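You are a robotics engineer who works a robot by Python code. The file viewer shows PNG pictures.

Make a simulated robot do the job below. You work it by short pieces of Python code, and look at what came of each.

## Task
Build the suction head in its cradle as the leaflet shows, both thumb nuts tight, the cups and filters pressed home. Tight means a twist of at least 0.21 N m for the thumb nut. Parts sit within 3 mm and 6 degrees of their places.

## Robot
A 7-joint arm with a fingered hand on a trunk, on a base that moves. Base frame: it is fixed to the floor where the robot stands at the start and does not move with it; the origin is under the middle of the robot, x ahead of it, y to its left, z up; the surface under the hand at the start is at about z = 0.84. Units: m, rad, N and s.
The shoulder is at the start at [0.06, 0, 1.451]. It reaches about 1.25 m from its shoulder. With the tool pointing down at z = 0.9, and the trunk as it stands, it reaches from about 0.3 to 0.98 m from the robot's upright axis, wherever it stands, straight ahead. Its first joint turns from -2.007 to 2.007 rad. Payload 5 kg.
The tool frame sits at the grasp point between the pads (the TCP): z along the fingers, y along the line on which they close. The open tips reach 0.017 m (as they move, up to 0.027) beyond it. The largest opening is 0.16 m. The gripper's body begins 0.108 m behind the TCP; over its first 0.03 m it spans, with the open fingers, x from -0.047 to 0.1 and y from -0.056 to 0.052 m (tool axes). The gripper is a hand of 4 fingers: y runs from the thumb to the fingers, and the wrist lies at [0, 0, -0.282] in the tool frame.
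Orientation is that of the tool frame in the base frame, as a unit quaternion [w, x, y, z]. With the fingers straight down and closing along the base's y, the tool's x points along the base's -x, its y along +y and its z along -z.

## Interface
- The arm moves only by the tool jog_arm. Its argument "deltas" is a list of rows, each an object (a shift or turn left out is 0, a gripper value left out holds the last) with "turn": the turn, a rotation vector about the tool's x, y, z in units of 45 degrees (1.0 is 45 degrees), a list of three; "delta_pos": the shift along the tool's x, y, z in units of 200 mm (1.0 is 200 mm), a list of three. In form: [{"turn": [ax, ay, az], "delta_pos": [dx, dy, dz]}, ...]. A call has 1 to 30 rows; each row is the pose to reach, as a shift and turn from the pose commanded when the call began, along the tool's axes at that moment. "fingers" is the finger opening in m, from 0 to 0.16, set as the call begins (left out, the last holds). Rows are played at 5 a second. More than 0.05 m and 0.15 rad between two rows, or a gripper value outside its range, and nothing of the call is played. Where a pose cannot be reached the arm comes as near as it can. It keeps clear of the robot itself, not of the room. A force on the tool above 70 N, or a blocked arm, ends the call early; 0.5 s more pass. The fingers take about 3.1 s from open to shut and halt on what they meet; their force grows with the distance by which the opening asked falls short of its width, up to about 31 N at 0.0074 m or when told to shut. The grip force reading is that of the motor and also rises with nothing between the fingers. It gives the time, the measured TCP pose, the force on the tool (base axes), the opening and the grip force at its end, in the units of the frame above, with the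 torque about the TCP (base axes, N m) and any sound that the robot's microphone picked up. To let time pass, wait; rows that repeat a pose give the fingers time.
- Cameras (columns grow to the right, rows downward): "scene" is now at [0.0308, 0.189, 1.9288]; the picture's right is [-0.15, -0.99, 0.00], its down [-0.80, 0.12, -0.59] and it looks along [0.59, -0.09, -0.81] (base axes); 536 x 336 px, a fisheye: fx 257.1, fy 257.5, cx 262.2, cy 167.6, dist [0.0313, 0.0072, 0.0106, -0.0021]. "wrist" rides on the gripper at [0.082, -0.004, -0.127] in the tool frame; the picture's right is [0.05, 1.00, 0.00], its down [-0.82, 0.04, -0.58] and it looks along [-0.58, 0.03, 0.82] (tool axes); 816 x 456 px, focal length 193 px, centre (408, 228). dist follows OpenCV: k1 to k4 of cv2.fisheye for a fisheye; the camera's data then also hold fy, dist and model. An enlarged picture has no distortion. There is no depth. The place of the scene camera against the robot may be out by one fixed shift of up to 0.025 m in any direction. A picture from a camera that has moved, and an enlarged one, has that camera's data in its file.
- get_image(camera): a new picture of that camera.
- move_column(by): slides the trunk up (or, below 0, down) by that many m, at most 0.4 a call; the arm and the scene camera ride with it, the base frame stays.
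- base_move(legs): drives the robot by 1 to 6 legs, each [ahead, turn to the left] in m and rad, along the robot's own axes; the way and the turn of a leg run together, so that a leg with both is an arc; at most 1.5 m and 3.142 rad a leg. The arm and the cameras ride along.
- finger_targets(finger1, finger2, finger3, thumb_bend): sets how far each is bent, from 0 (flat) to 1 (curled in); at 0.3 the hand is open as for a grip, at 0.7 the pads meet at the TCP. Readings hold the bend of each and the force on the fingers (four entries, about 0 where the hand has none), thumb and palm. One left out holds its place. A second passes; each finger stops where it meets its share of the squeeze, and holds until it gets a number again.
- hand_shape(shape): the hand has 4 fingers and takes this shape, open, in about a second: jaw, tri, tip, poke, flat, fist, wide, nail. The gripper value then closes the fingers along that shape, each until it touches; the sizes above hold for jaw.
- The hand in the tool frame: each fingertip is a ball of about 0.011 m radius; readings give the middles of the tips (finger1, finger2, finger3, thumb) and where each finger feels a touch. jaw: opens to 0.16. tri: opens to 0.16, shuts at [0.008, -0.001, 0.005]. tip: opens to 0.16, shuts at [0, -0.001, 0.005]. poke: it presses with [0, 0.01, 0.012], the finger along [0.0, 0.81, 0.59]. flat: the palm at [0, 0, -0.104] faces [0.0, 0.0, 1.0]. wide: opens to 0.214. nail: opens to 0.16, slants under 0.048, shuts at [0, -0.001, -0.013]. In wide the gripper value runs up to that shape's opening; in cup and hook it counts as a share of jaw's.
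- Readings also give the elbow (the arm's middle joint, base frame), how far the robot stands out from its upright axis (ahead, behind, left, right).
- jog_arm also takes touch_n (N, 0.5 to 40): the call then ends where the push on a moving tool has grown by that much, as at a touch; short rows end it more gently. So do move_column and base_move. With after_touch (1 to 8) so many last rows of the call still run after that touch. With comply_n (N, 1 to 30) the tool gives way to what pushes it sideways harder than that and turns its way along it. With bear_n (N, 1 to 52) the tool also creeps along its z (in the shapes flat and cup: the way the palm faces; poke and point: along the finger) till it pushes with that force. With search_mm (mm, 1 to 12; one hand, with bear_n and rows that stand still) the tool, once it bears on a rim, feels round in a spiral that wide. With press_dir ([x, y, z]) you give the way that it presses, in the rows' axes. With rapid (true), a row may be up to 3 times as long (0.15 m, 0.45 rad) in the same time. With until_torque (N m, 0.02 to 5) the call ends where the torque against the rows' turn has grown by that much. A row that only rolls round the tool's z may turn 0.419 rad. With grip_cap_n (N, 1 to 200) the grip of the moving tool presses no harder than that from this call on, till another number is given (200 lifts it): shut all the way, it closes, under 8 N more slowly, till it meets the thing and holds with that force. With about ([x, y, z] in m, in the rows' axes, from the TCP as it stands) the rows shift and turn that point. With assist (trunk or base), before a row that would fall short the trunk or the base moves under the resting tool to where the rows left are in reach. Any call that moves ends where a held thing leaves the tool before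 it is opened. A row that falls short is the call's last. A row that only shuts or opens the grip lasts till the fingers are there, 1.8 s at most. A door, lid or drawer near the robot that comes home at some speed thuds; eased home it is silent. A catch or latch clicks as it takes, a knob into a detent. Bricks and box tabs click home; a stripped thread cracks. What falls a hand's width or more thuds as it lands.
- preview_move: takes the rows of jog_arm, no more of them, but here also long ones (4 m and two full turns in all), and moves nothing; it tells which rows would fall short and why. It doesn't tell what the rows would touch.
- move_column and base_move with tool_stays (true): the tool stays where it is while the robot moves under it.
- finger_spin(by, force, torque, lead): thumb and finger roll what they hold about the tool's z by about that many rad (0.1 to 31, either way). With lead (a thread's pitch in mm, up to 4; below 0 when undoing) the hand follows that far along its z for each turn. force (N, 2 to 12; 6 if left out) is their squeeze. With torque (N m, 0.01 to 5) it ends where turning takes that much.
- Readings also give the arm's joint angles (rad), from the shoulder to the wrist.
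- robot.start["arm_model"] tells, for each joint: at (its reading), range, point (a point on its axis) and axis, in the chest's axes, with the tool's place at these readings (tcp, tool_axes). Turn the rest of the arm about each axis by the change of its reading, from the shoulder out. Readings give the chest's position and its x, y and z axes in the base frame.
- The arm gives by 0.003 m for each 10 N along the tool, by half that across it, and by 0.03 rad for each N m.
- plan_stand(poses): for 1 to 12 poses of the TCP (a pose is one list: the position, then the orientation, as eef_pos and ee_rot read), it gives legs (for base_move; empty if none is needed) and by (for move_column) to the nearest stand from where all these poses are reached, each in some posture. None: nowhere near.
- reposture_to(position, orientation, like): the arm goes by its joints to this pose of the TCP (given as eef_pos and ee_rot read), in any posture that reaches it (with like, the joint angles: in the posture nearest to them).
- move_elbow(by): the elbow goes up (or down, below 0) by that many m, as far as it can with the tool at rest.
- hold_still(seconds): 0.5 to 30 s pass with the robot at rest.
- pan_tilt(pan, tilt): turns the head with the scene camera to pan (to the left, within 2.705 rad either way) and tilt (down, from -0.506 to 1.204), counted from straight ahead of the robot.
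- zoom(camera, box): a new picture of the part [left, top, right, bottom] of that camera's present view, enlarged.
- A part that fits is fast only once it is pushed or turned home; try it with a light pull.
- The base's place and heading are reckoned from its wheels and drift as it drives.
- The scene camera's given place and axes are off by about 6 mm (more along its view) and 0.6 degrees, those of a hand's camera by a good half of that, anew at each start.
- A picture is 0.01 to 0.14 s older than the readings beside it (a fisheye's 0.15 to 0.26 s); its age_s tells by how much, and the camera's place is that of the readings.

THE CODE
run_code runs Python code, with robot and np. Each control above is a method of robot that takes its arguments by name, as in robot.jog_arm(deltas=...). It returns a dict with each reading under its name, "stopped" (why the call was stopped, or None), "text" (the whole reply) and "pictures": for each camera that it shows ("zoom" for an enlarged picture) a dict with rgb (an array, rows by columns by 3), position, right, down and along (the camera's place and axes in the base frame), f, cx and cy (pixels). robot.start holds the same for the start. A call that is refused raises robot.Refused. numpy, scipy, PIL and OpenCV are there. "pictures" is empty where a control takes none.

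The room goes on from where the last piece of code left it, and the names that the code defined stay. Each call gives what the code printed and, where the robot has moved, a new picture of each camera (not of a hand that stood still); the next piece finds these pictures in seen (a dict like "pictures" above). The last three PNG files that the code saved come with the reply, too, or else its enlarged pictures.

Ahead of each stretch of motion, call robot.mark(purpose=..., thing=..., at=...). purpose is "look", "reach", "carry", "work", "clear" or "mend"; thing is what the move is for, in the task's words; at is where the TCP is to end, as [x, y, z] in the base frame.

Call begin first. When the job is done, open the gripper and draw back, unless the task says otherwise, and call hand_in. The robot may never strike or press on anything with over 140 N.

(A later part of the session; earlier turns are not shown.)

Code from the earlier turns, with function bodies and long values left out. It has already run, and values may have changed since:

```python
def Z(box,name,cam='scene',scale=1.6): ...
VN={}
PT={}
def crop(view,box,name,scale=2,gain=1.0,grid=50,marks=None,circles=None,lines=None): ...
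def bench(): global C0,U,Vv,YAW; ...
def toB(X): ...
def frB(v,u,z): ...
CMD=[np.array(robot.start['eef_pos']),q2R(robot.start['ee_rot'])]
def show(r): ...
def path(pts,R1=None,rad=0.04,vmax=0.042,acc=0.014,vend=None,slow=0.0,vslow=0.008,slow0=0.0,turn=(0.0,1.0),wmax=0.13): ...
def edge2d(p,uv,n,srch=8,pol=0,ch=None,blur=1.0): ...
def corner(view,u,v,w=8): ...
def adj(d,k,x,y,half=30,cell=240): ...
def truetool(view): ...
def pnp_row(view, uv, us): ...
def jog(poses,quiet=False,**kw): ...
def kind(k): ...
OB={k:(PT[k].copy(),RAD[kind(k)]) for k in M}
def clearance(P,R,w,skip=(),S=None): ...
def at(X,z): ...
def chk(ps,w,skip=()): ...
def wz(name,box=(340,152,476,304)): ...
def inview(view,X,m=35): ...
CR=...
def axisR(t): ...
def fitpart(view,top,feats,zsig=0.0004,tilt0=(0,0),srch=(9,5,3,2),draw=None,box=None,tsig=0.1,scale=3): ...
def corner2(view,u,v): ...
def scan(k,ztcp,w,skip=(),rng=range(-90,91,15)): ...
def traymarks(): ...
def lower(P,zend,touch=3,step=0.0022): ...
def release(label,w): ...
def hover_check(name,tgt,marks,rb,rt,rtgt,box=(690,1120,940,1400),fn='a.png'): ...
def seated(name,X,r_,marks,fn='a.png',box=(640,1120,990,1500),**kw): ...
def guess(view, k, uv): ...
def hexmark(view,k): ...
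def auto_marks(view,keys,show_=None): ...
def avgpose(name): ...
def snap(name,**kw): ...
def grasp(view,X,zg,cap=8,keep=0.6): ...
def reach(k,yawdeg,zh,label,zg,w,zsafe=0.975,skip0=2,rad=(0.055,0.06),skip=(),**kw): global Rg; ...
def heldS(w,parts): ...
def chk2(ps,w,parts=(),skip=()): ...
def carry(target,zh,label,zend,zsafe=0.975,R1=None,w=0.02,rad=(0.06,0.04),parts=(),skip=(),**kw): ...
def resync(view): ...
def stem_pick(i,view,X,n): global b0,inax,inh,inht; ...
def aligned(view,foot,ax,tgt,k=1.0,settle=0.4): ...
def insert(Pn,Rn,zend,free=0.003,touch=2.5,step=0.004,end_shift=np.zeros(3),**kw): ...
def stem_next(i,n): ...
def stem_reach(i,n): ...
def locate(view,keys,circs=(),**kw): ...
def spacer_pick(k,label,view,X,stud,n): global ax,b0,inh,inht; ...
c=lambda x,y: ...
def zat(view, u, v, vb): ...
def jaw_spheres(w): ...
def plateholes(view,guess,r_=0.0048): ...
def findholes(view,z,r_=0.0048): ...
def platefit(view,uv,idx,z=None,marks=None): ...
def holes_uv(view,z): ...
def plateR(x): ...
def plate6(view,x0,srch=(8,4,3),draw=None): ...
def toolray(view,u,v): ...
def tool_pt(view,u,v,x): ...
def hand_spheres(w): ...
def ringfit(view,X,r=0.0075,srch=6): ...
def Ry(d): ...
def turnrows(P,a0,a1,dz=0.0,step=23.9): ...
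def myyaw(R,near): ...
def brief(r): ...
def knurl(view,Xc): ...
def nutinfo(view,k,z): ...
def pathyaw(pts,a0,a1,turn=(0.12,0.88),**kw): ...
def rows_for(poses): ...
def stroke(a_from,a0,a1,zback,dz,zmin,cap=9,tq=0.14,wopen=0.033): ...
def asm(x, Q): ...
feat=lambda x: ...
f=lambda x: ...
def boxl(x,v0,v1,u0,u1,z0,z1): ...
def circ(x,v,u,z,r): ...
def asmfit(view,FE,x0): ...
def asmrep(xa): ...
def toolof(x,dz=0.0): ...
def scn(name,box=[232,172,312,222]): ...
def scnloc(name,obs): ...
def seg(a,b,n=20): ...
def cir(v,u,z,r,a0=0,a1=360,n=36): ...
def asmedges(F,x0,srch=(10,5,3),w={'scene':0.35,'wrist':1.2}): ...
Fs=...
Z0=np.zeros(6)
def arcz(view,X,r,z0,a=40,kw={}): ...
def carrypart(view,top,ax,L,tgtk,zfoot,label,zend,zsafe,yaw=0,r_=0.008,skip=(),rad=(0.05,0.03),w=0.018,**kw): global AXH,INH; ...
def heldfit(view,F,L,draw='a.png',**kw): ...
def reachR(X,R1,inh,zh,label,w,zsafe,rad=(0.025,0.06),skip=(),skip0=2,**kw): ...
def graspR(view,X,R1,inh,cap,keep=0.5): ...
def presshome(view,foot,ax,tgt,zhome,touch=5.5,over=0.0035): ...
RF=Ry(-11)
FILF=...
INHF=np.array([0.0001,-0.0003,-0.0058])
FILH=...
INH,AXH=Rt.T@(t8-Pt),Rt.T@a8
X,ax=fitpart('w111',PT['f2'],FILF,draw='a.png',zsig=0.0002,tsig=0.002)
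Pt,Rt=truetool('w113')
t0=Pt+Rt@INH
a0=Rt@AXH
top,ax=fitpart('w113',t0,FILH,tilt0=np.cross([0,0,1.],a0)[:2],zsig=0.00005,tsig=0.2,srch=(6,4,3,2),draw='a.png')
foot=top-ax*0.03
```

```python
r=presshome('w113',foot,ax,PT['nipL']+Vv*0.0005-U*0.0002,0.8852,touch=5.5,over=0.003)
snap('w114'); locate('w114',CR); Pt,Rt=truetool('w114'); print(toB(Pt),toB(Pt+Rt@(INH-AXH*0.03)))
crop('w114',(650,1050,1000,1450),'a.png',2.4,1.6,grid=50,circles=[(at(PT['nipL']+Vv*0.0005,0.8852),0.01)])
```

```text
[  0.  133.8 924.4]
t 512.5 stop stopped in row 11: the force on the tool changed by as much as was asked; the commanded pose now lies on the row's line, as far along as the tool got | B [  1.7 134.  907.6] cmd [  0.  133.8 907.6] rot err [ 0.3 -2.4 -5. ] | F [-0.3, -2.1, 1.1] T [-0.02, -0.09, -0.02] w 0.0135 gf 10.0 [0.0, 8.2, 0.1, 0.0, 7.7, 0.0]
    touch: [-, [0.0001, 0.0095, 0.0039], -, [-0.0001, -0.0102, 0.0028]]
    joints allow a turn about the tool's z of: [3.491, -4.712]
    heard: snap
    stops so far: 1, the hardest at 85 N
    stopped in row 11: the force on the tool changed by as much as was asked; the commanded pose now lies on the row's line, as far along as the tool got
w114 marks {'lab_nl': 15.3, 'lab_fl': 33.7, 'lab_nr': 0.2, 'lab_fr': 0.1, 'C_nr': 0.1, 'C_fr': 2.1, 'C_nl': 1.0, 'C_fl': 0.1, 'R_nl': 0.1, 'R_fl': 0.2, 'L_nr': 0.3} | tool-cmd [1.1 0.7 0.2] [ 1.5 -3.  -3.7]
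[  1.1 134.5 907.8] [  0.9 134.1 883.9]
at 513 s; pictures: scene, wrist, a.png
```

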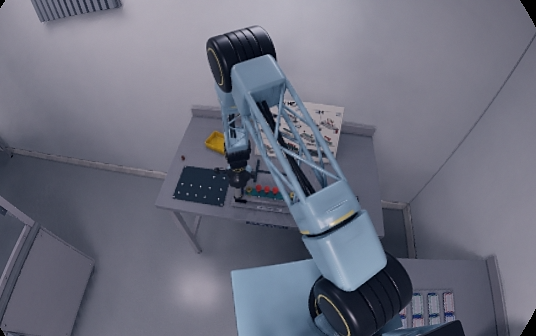

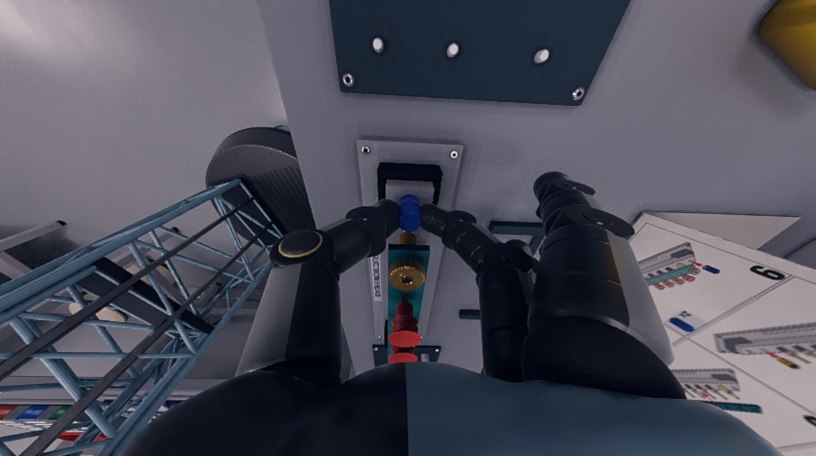

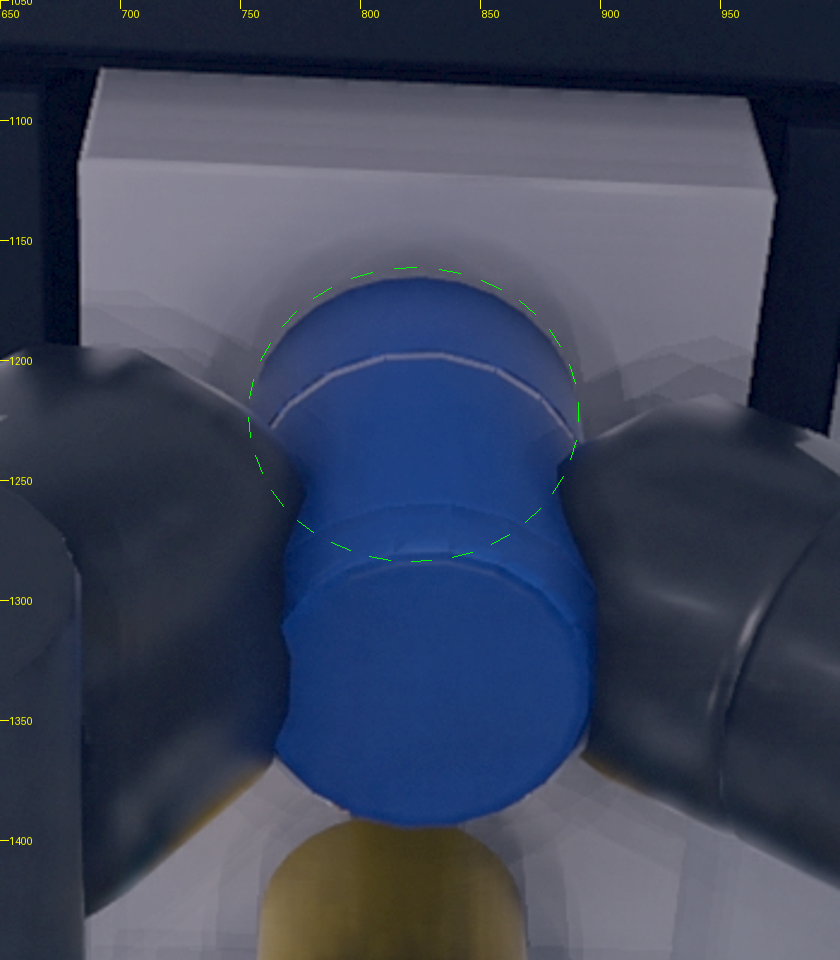

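```python
release('filter 2',0.031)
h=frB(60,50,1085)
robot.mark(purpose='clear',thing='suction head',at=h.tolist())
ps=path([at(CMD[0],1.02),h],Ry(0),rad=0.035,vmax=0.03,acc=0.009,slow0=0.005)
print(len(ps),chk(ps[1:],0.034,('nipL',)))
r=jog(ps)
snap('w115'); locate('w115',CR)
Z([232,168,312,222],'c.png',scale=2)
crop('w115',(450,200,1050,1500),'a.png',1.0,1.5,grid=100,circles=[(at(PT[k],0.9606),0.013) for k in('p1','p2','p3','p4')]+[(at(PT[k],0.9366),0.0075) for k in('studL','studR')]+[(at(PT[k],0.9152),0.0084) for k in('nipL','nipR')])
Z([250,92,350,170],'b.png',scale=2)
```

```text
11 (np.float64(10.7), 'plate', 0)
t 517.0 stop None | B [  60.6   50.1 1083.7] cmd [  60.   50. 1085.] rot err [ 3.6 -4.8 -3.4] | F [0.1, -0.3, 0.3] T [0.02, -0.02, 0.01] w 0.0302 gf 0.0 [0.0, 0.1, 0.0, 0.0, 0.0, 0.0]
    joints allow a turn about the tool's z of: [3.491, -4.363]
    stops so far: 1, the hardest at 85 N
w115 marks {'lab_nl': 0.3, 'lab_fl': 2.3, 'lab_nr': 0.4, 'lab_fr': 5.4, 'C_nr': 16.6, 'C_fr': 0.0, 'C_nl': 0.5, 'C_fl': 0.2, 'R_nl': 0.2, 'R_fl': 0.1, 'R_nr': 12.4, 'R_fr': 0.1, 'L_fr': 0.2} | tool-cmd [ 0.1  0.8 -0.4] [ 4.6 -5.3 -3.2]
at 517 s; pictures: scene, wrist, c.png, a.png, b.png
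```

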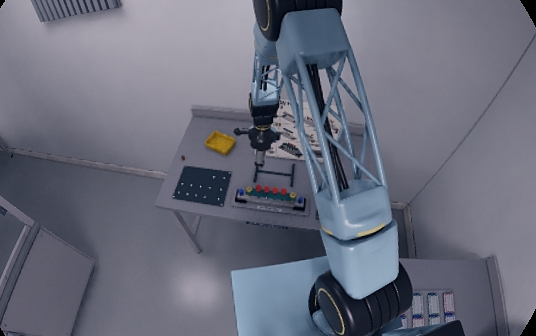

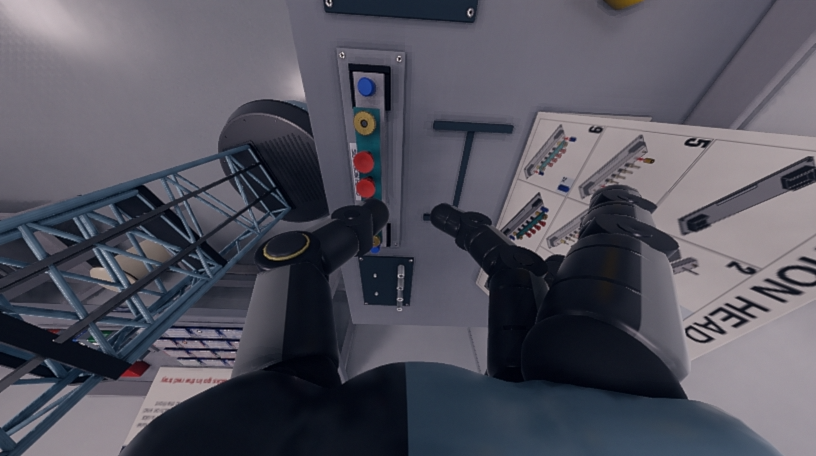

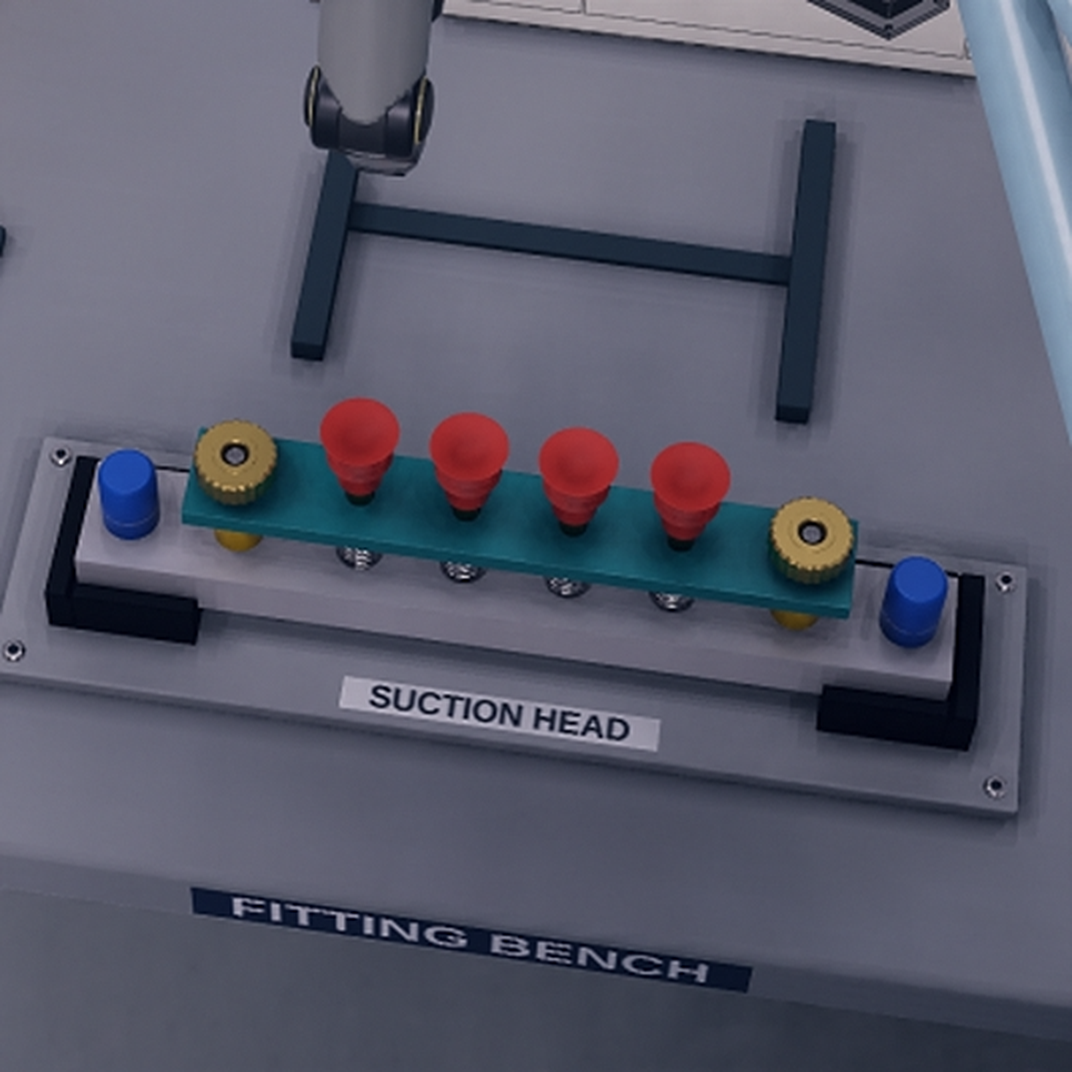

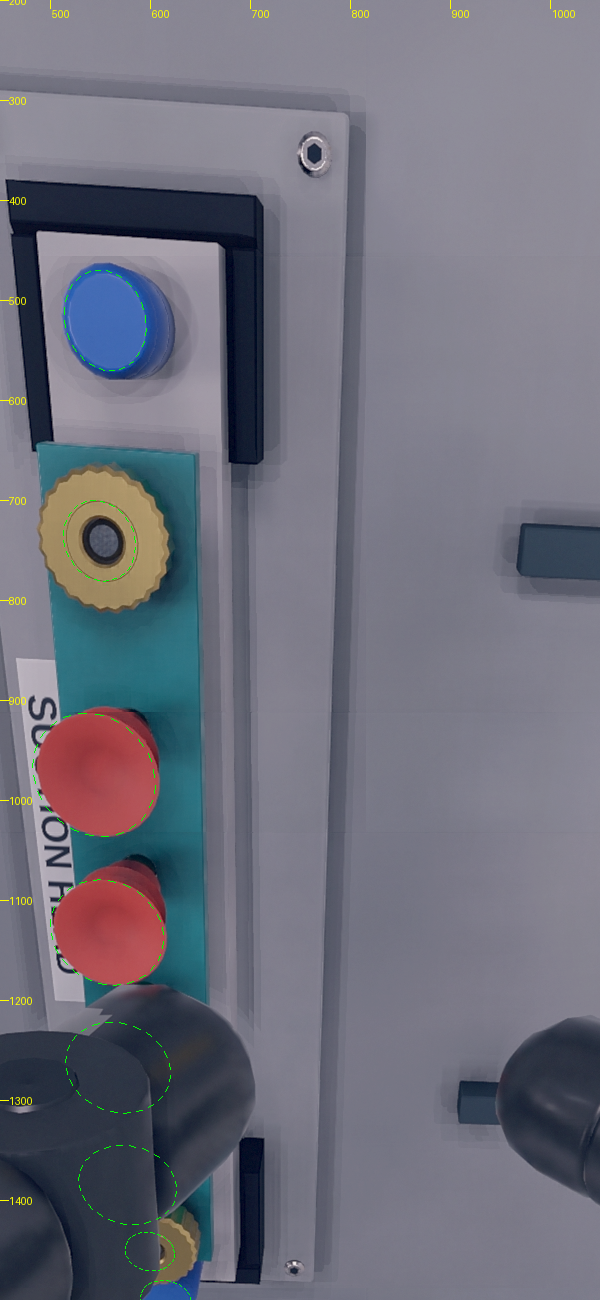

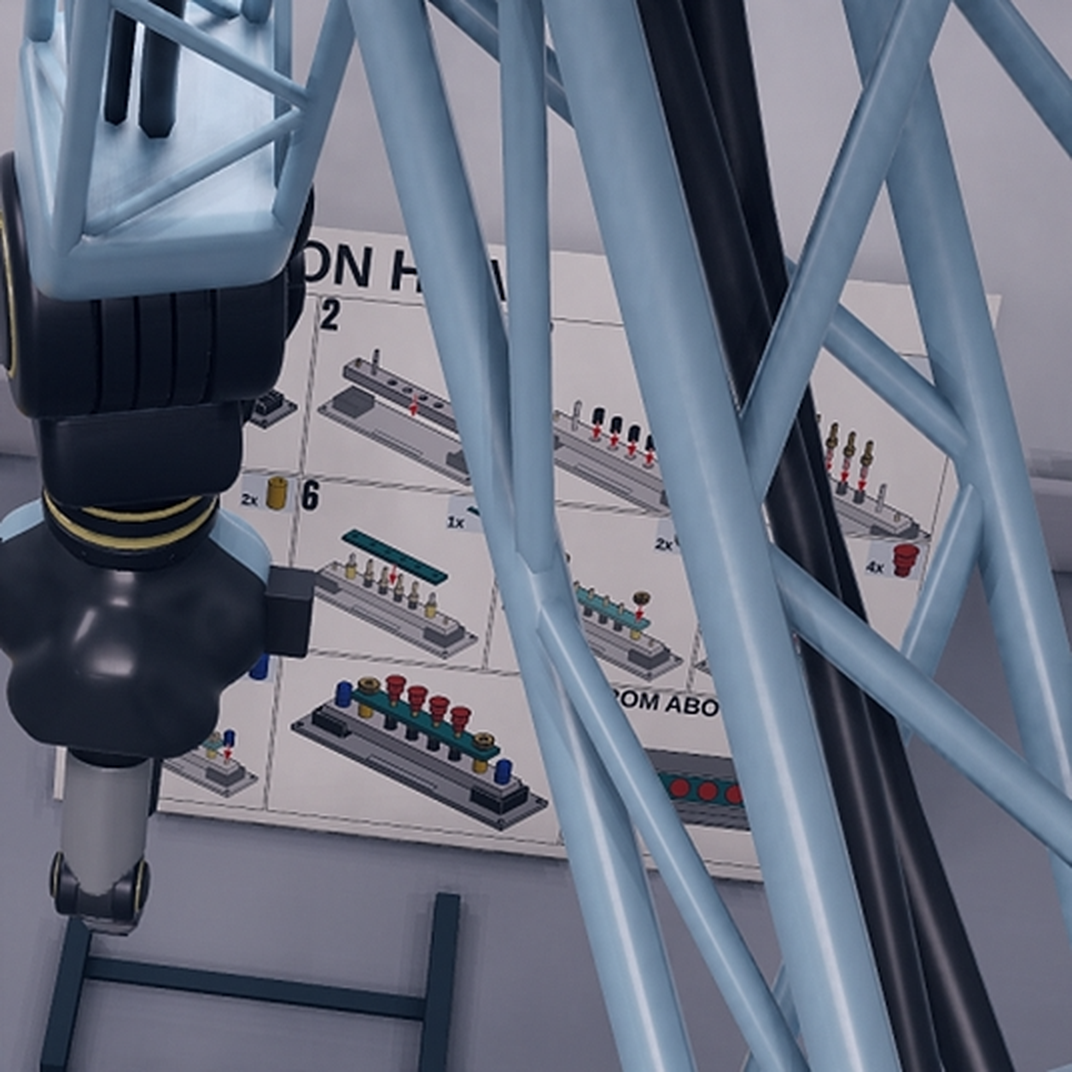

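```python
for v,k in(('w73','studR'),('w109','studR'),('w110','studR'),('w88','studL'),('w106','studL'),('w113','studL'),('w114','studL'),('w115','studL')): nutinfo(v,k,0.9365)
p=scn('s7'); VN['s7']=VN['s2']
xe=asmedges([('s7',Q) for v,Q in Fs[4:6]+Fs[10:]]+[('w115',seg((20.5,148,885.2),(20.5,120,885.2))),('w115',seg((-19.5,148,885.2),(-19.5,122,885.2))),('w115',seg((-17,150.5,885.2),(18,150.5,885.2))),('w115',seg((17.5,105,920.5),(17.5,10,920.5)))],Z0,srch=(8,4,3))
crop('s7',(0,150,536,400),'c.png',2.5,1.3,grid=50,circles=[(at(PT[k],0.9606),0.013) for k in('p1','p2','p3','p4')]+[(at(PT[k],0.9366),0.013) for k in('studL','studR')]+[(at(PT[k],0.9152),0.0084) for k in('nipL','nipR')])
Z([160,100,250,215],'b.png',scale=1.6)
```

```text
w73 [  0.6 -95.2 936.5] 7.496 0.98 [(24, 0.1, np.float64(8.5)), (24, 15.0, np.float64(45.6)), (24, 14.7, np.float64(15.0))]
w109 [ -0.4 -95.5 936.5] 7.48 0.9 [(25, 1.9, np.float64(2.7)), (24, 2.3, np.float64(8.9)), (28, 6.7, np.float64(1.3))]
w110 [ -0.4 -95.6 936.5] 7.506 0.81 [(25, 1.7, np.float64(1.2)), (24, 2.2, np.float64(5.5)), (23, 2.6, np.float64(3.1))]
w88 [  0.5  96.1 936.5] 7.498 0.73 [(23, 7.6, np.float64(2.6)), (24, 7.4, np.float64(8.0)), (25, 8.7, np.float64(6.0))]
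w106 [  0.3  96.6 936.5] 7.644 0.47 [(26, 9.0, np.float64(1.4)), (22, 14.5, np.float64(2.2)), (22, 11.9, np.float64(2.0))]
w113 [  0.3  95.9 936.5] 7.507 0.51 [(23, 7.7, np.float64(3.9)), (23, 7.7, np.float64(7.9)), (23, 7.8, np.float64(4.5))]
w114 [  0.4  95.4 936.5] 7.409 0.5 [(22, 7.2, np.float64(5.6)), (22, 6.6, np.float64(1.7)), (22, 2.4, np.float64(0.9))]
w115 [  0.2  96.4 936.5] 7.47 0.97 [(24, 8.0, np.float64(5.0)), (24, 7.9, np.float64(15.1)), (23, 7.5, np.float64(5.6))]
[-0.8  0.   1.7] [-0.34  1.39 -0.37] [('s7', -0.0), ('s7', -0.5), ('s7', 0.0), ('s7', 0.0), ('w115', 0.3), ('w115', -0.3), ('w115', 0.6), ('w115', 0.0)]
at 517 s; pictures: c.png, b.png
```

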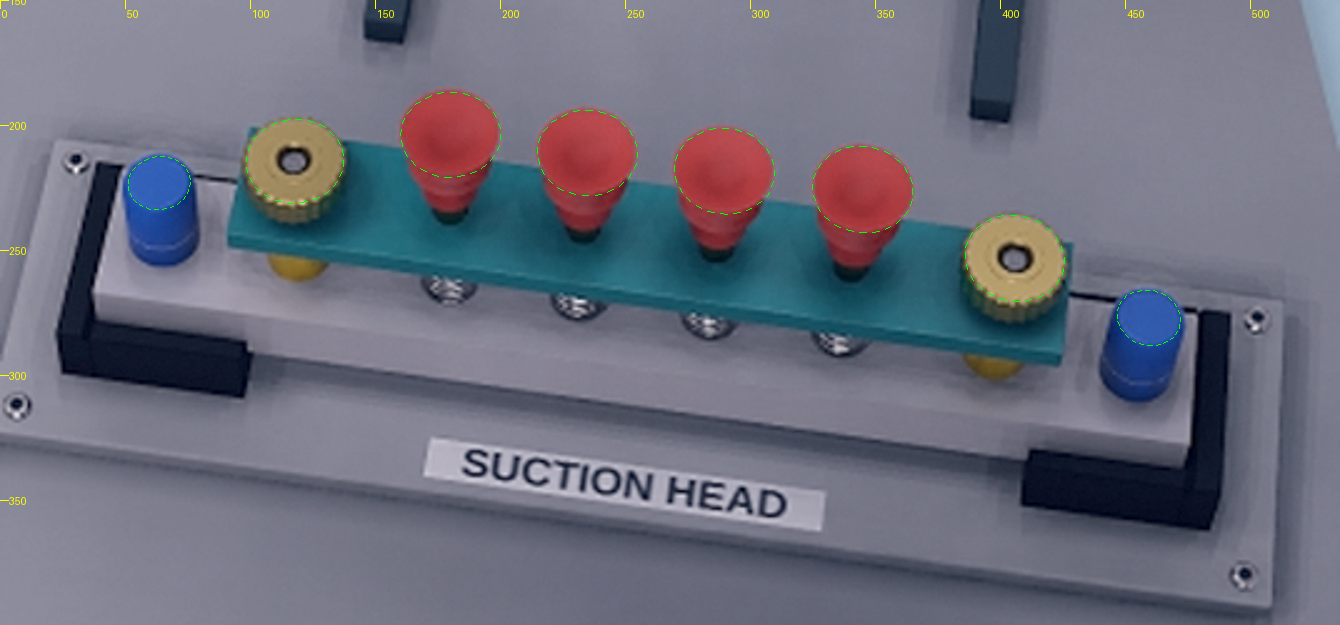

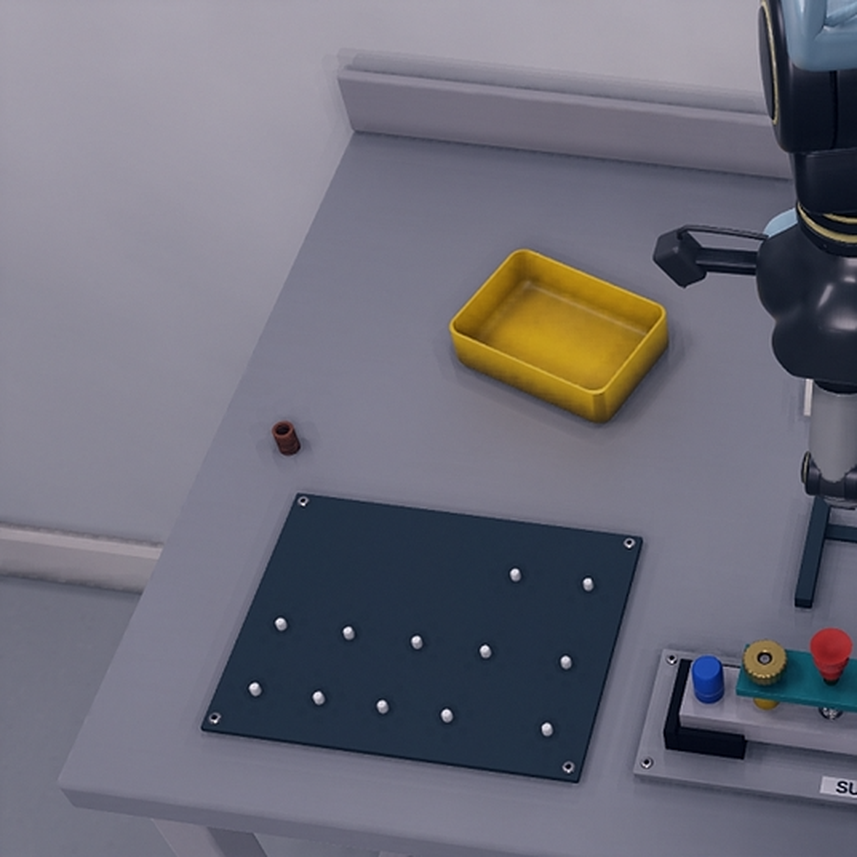

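Request:
hand_in()

```text
Handed in.
```

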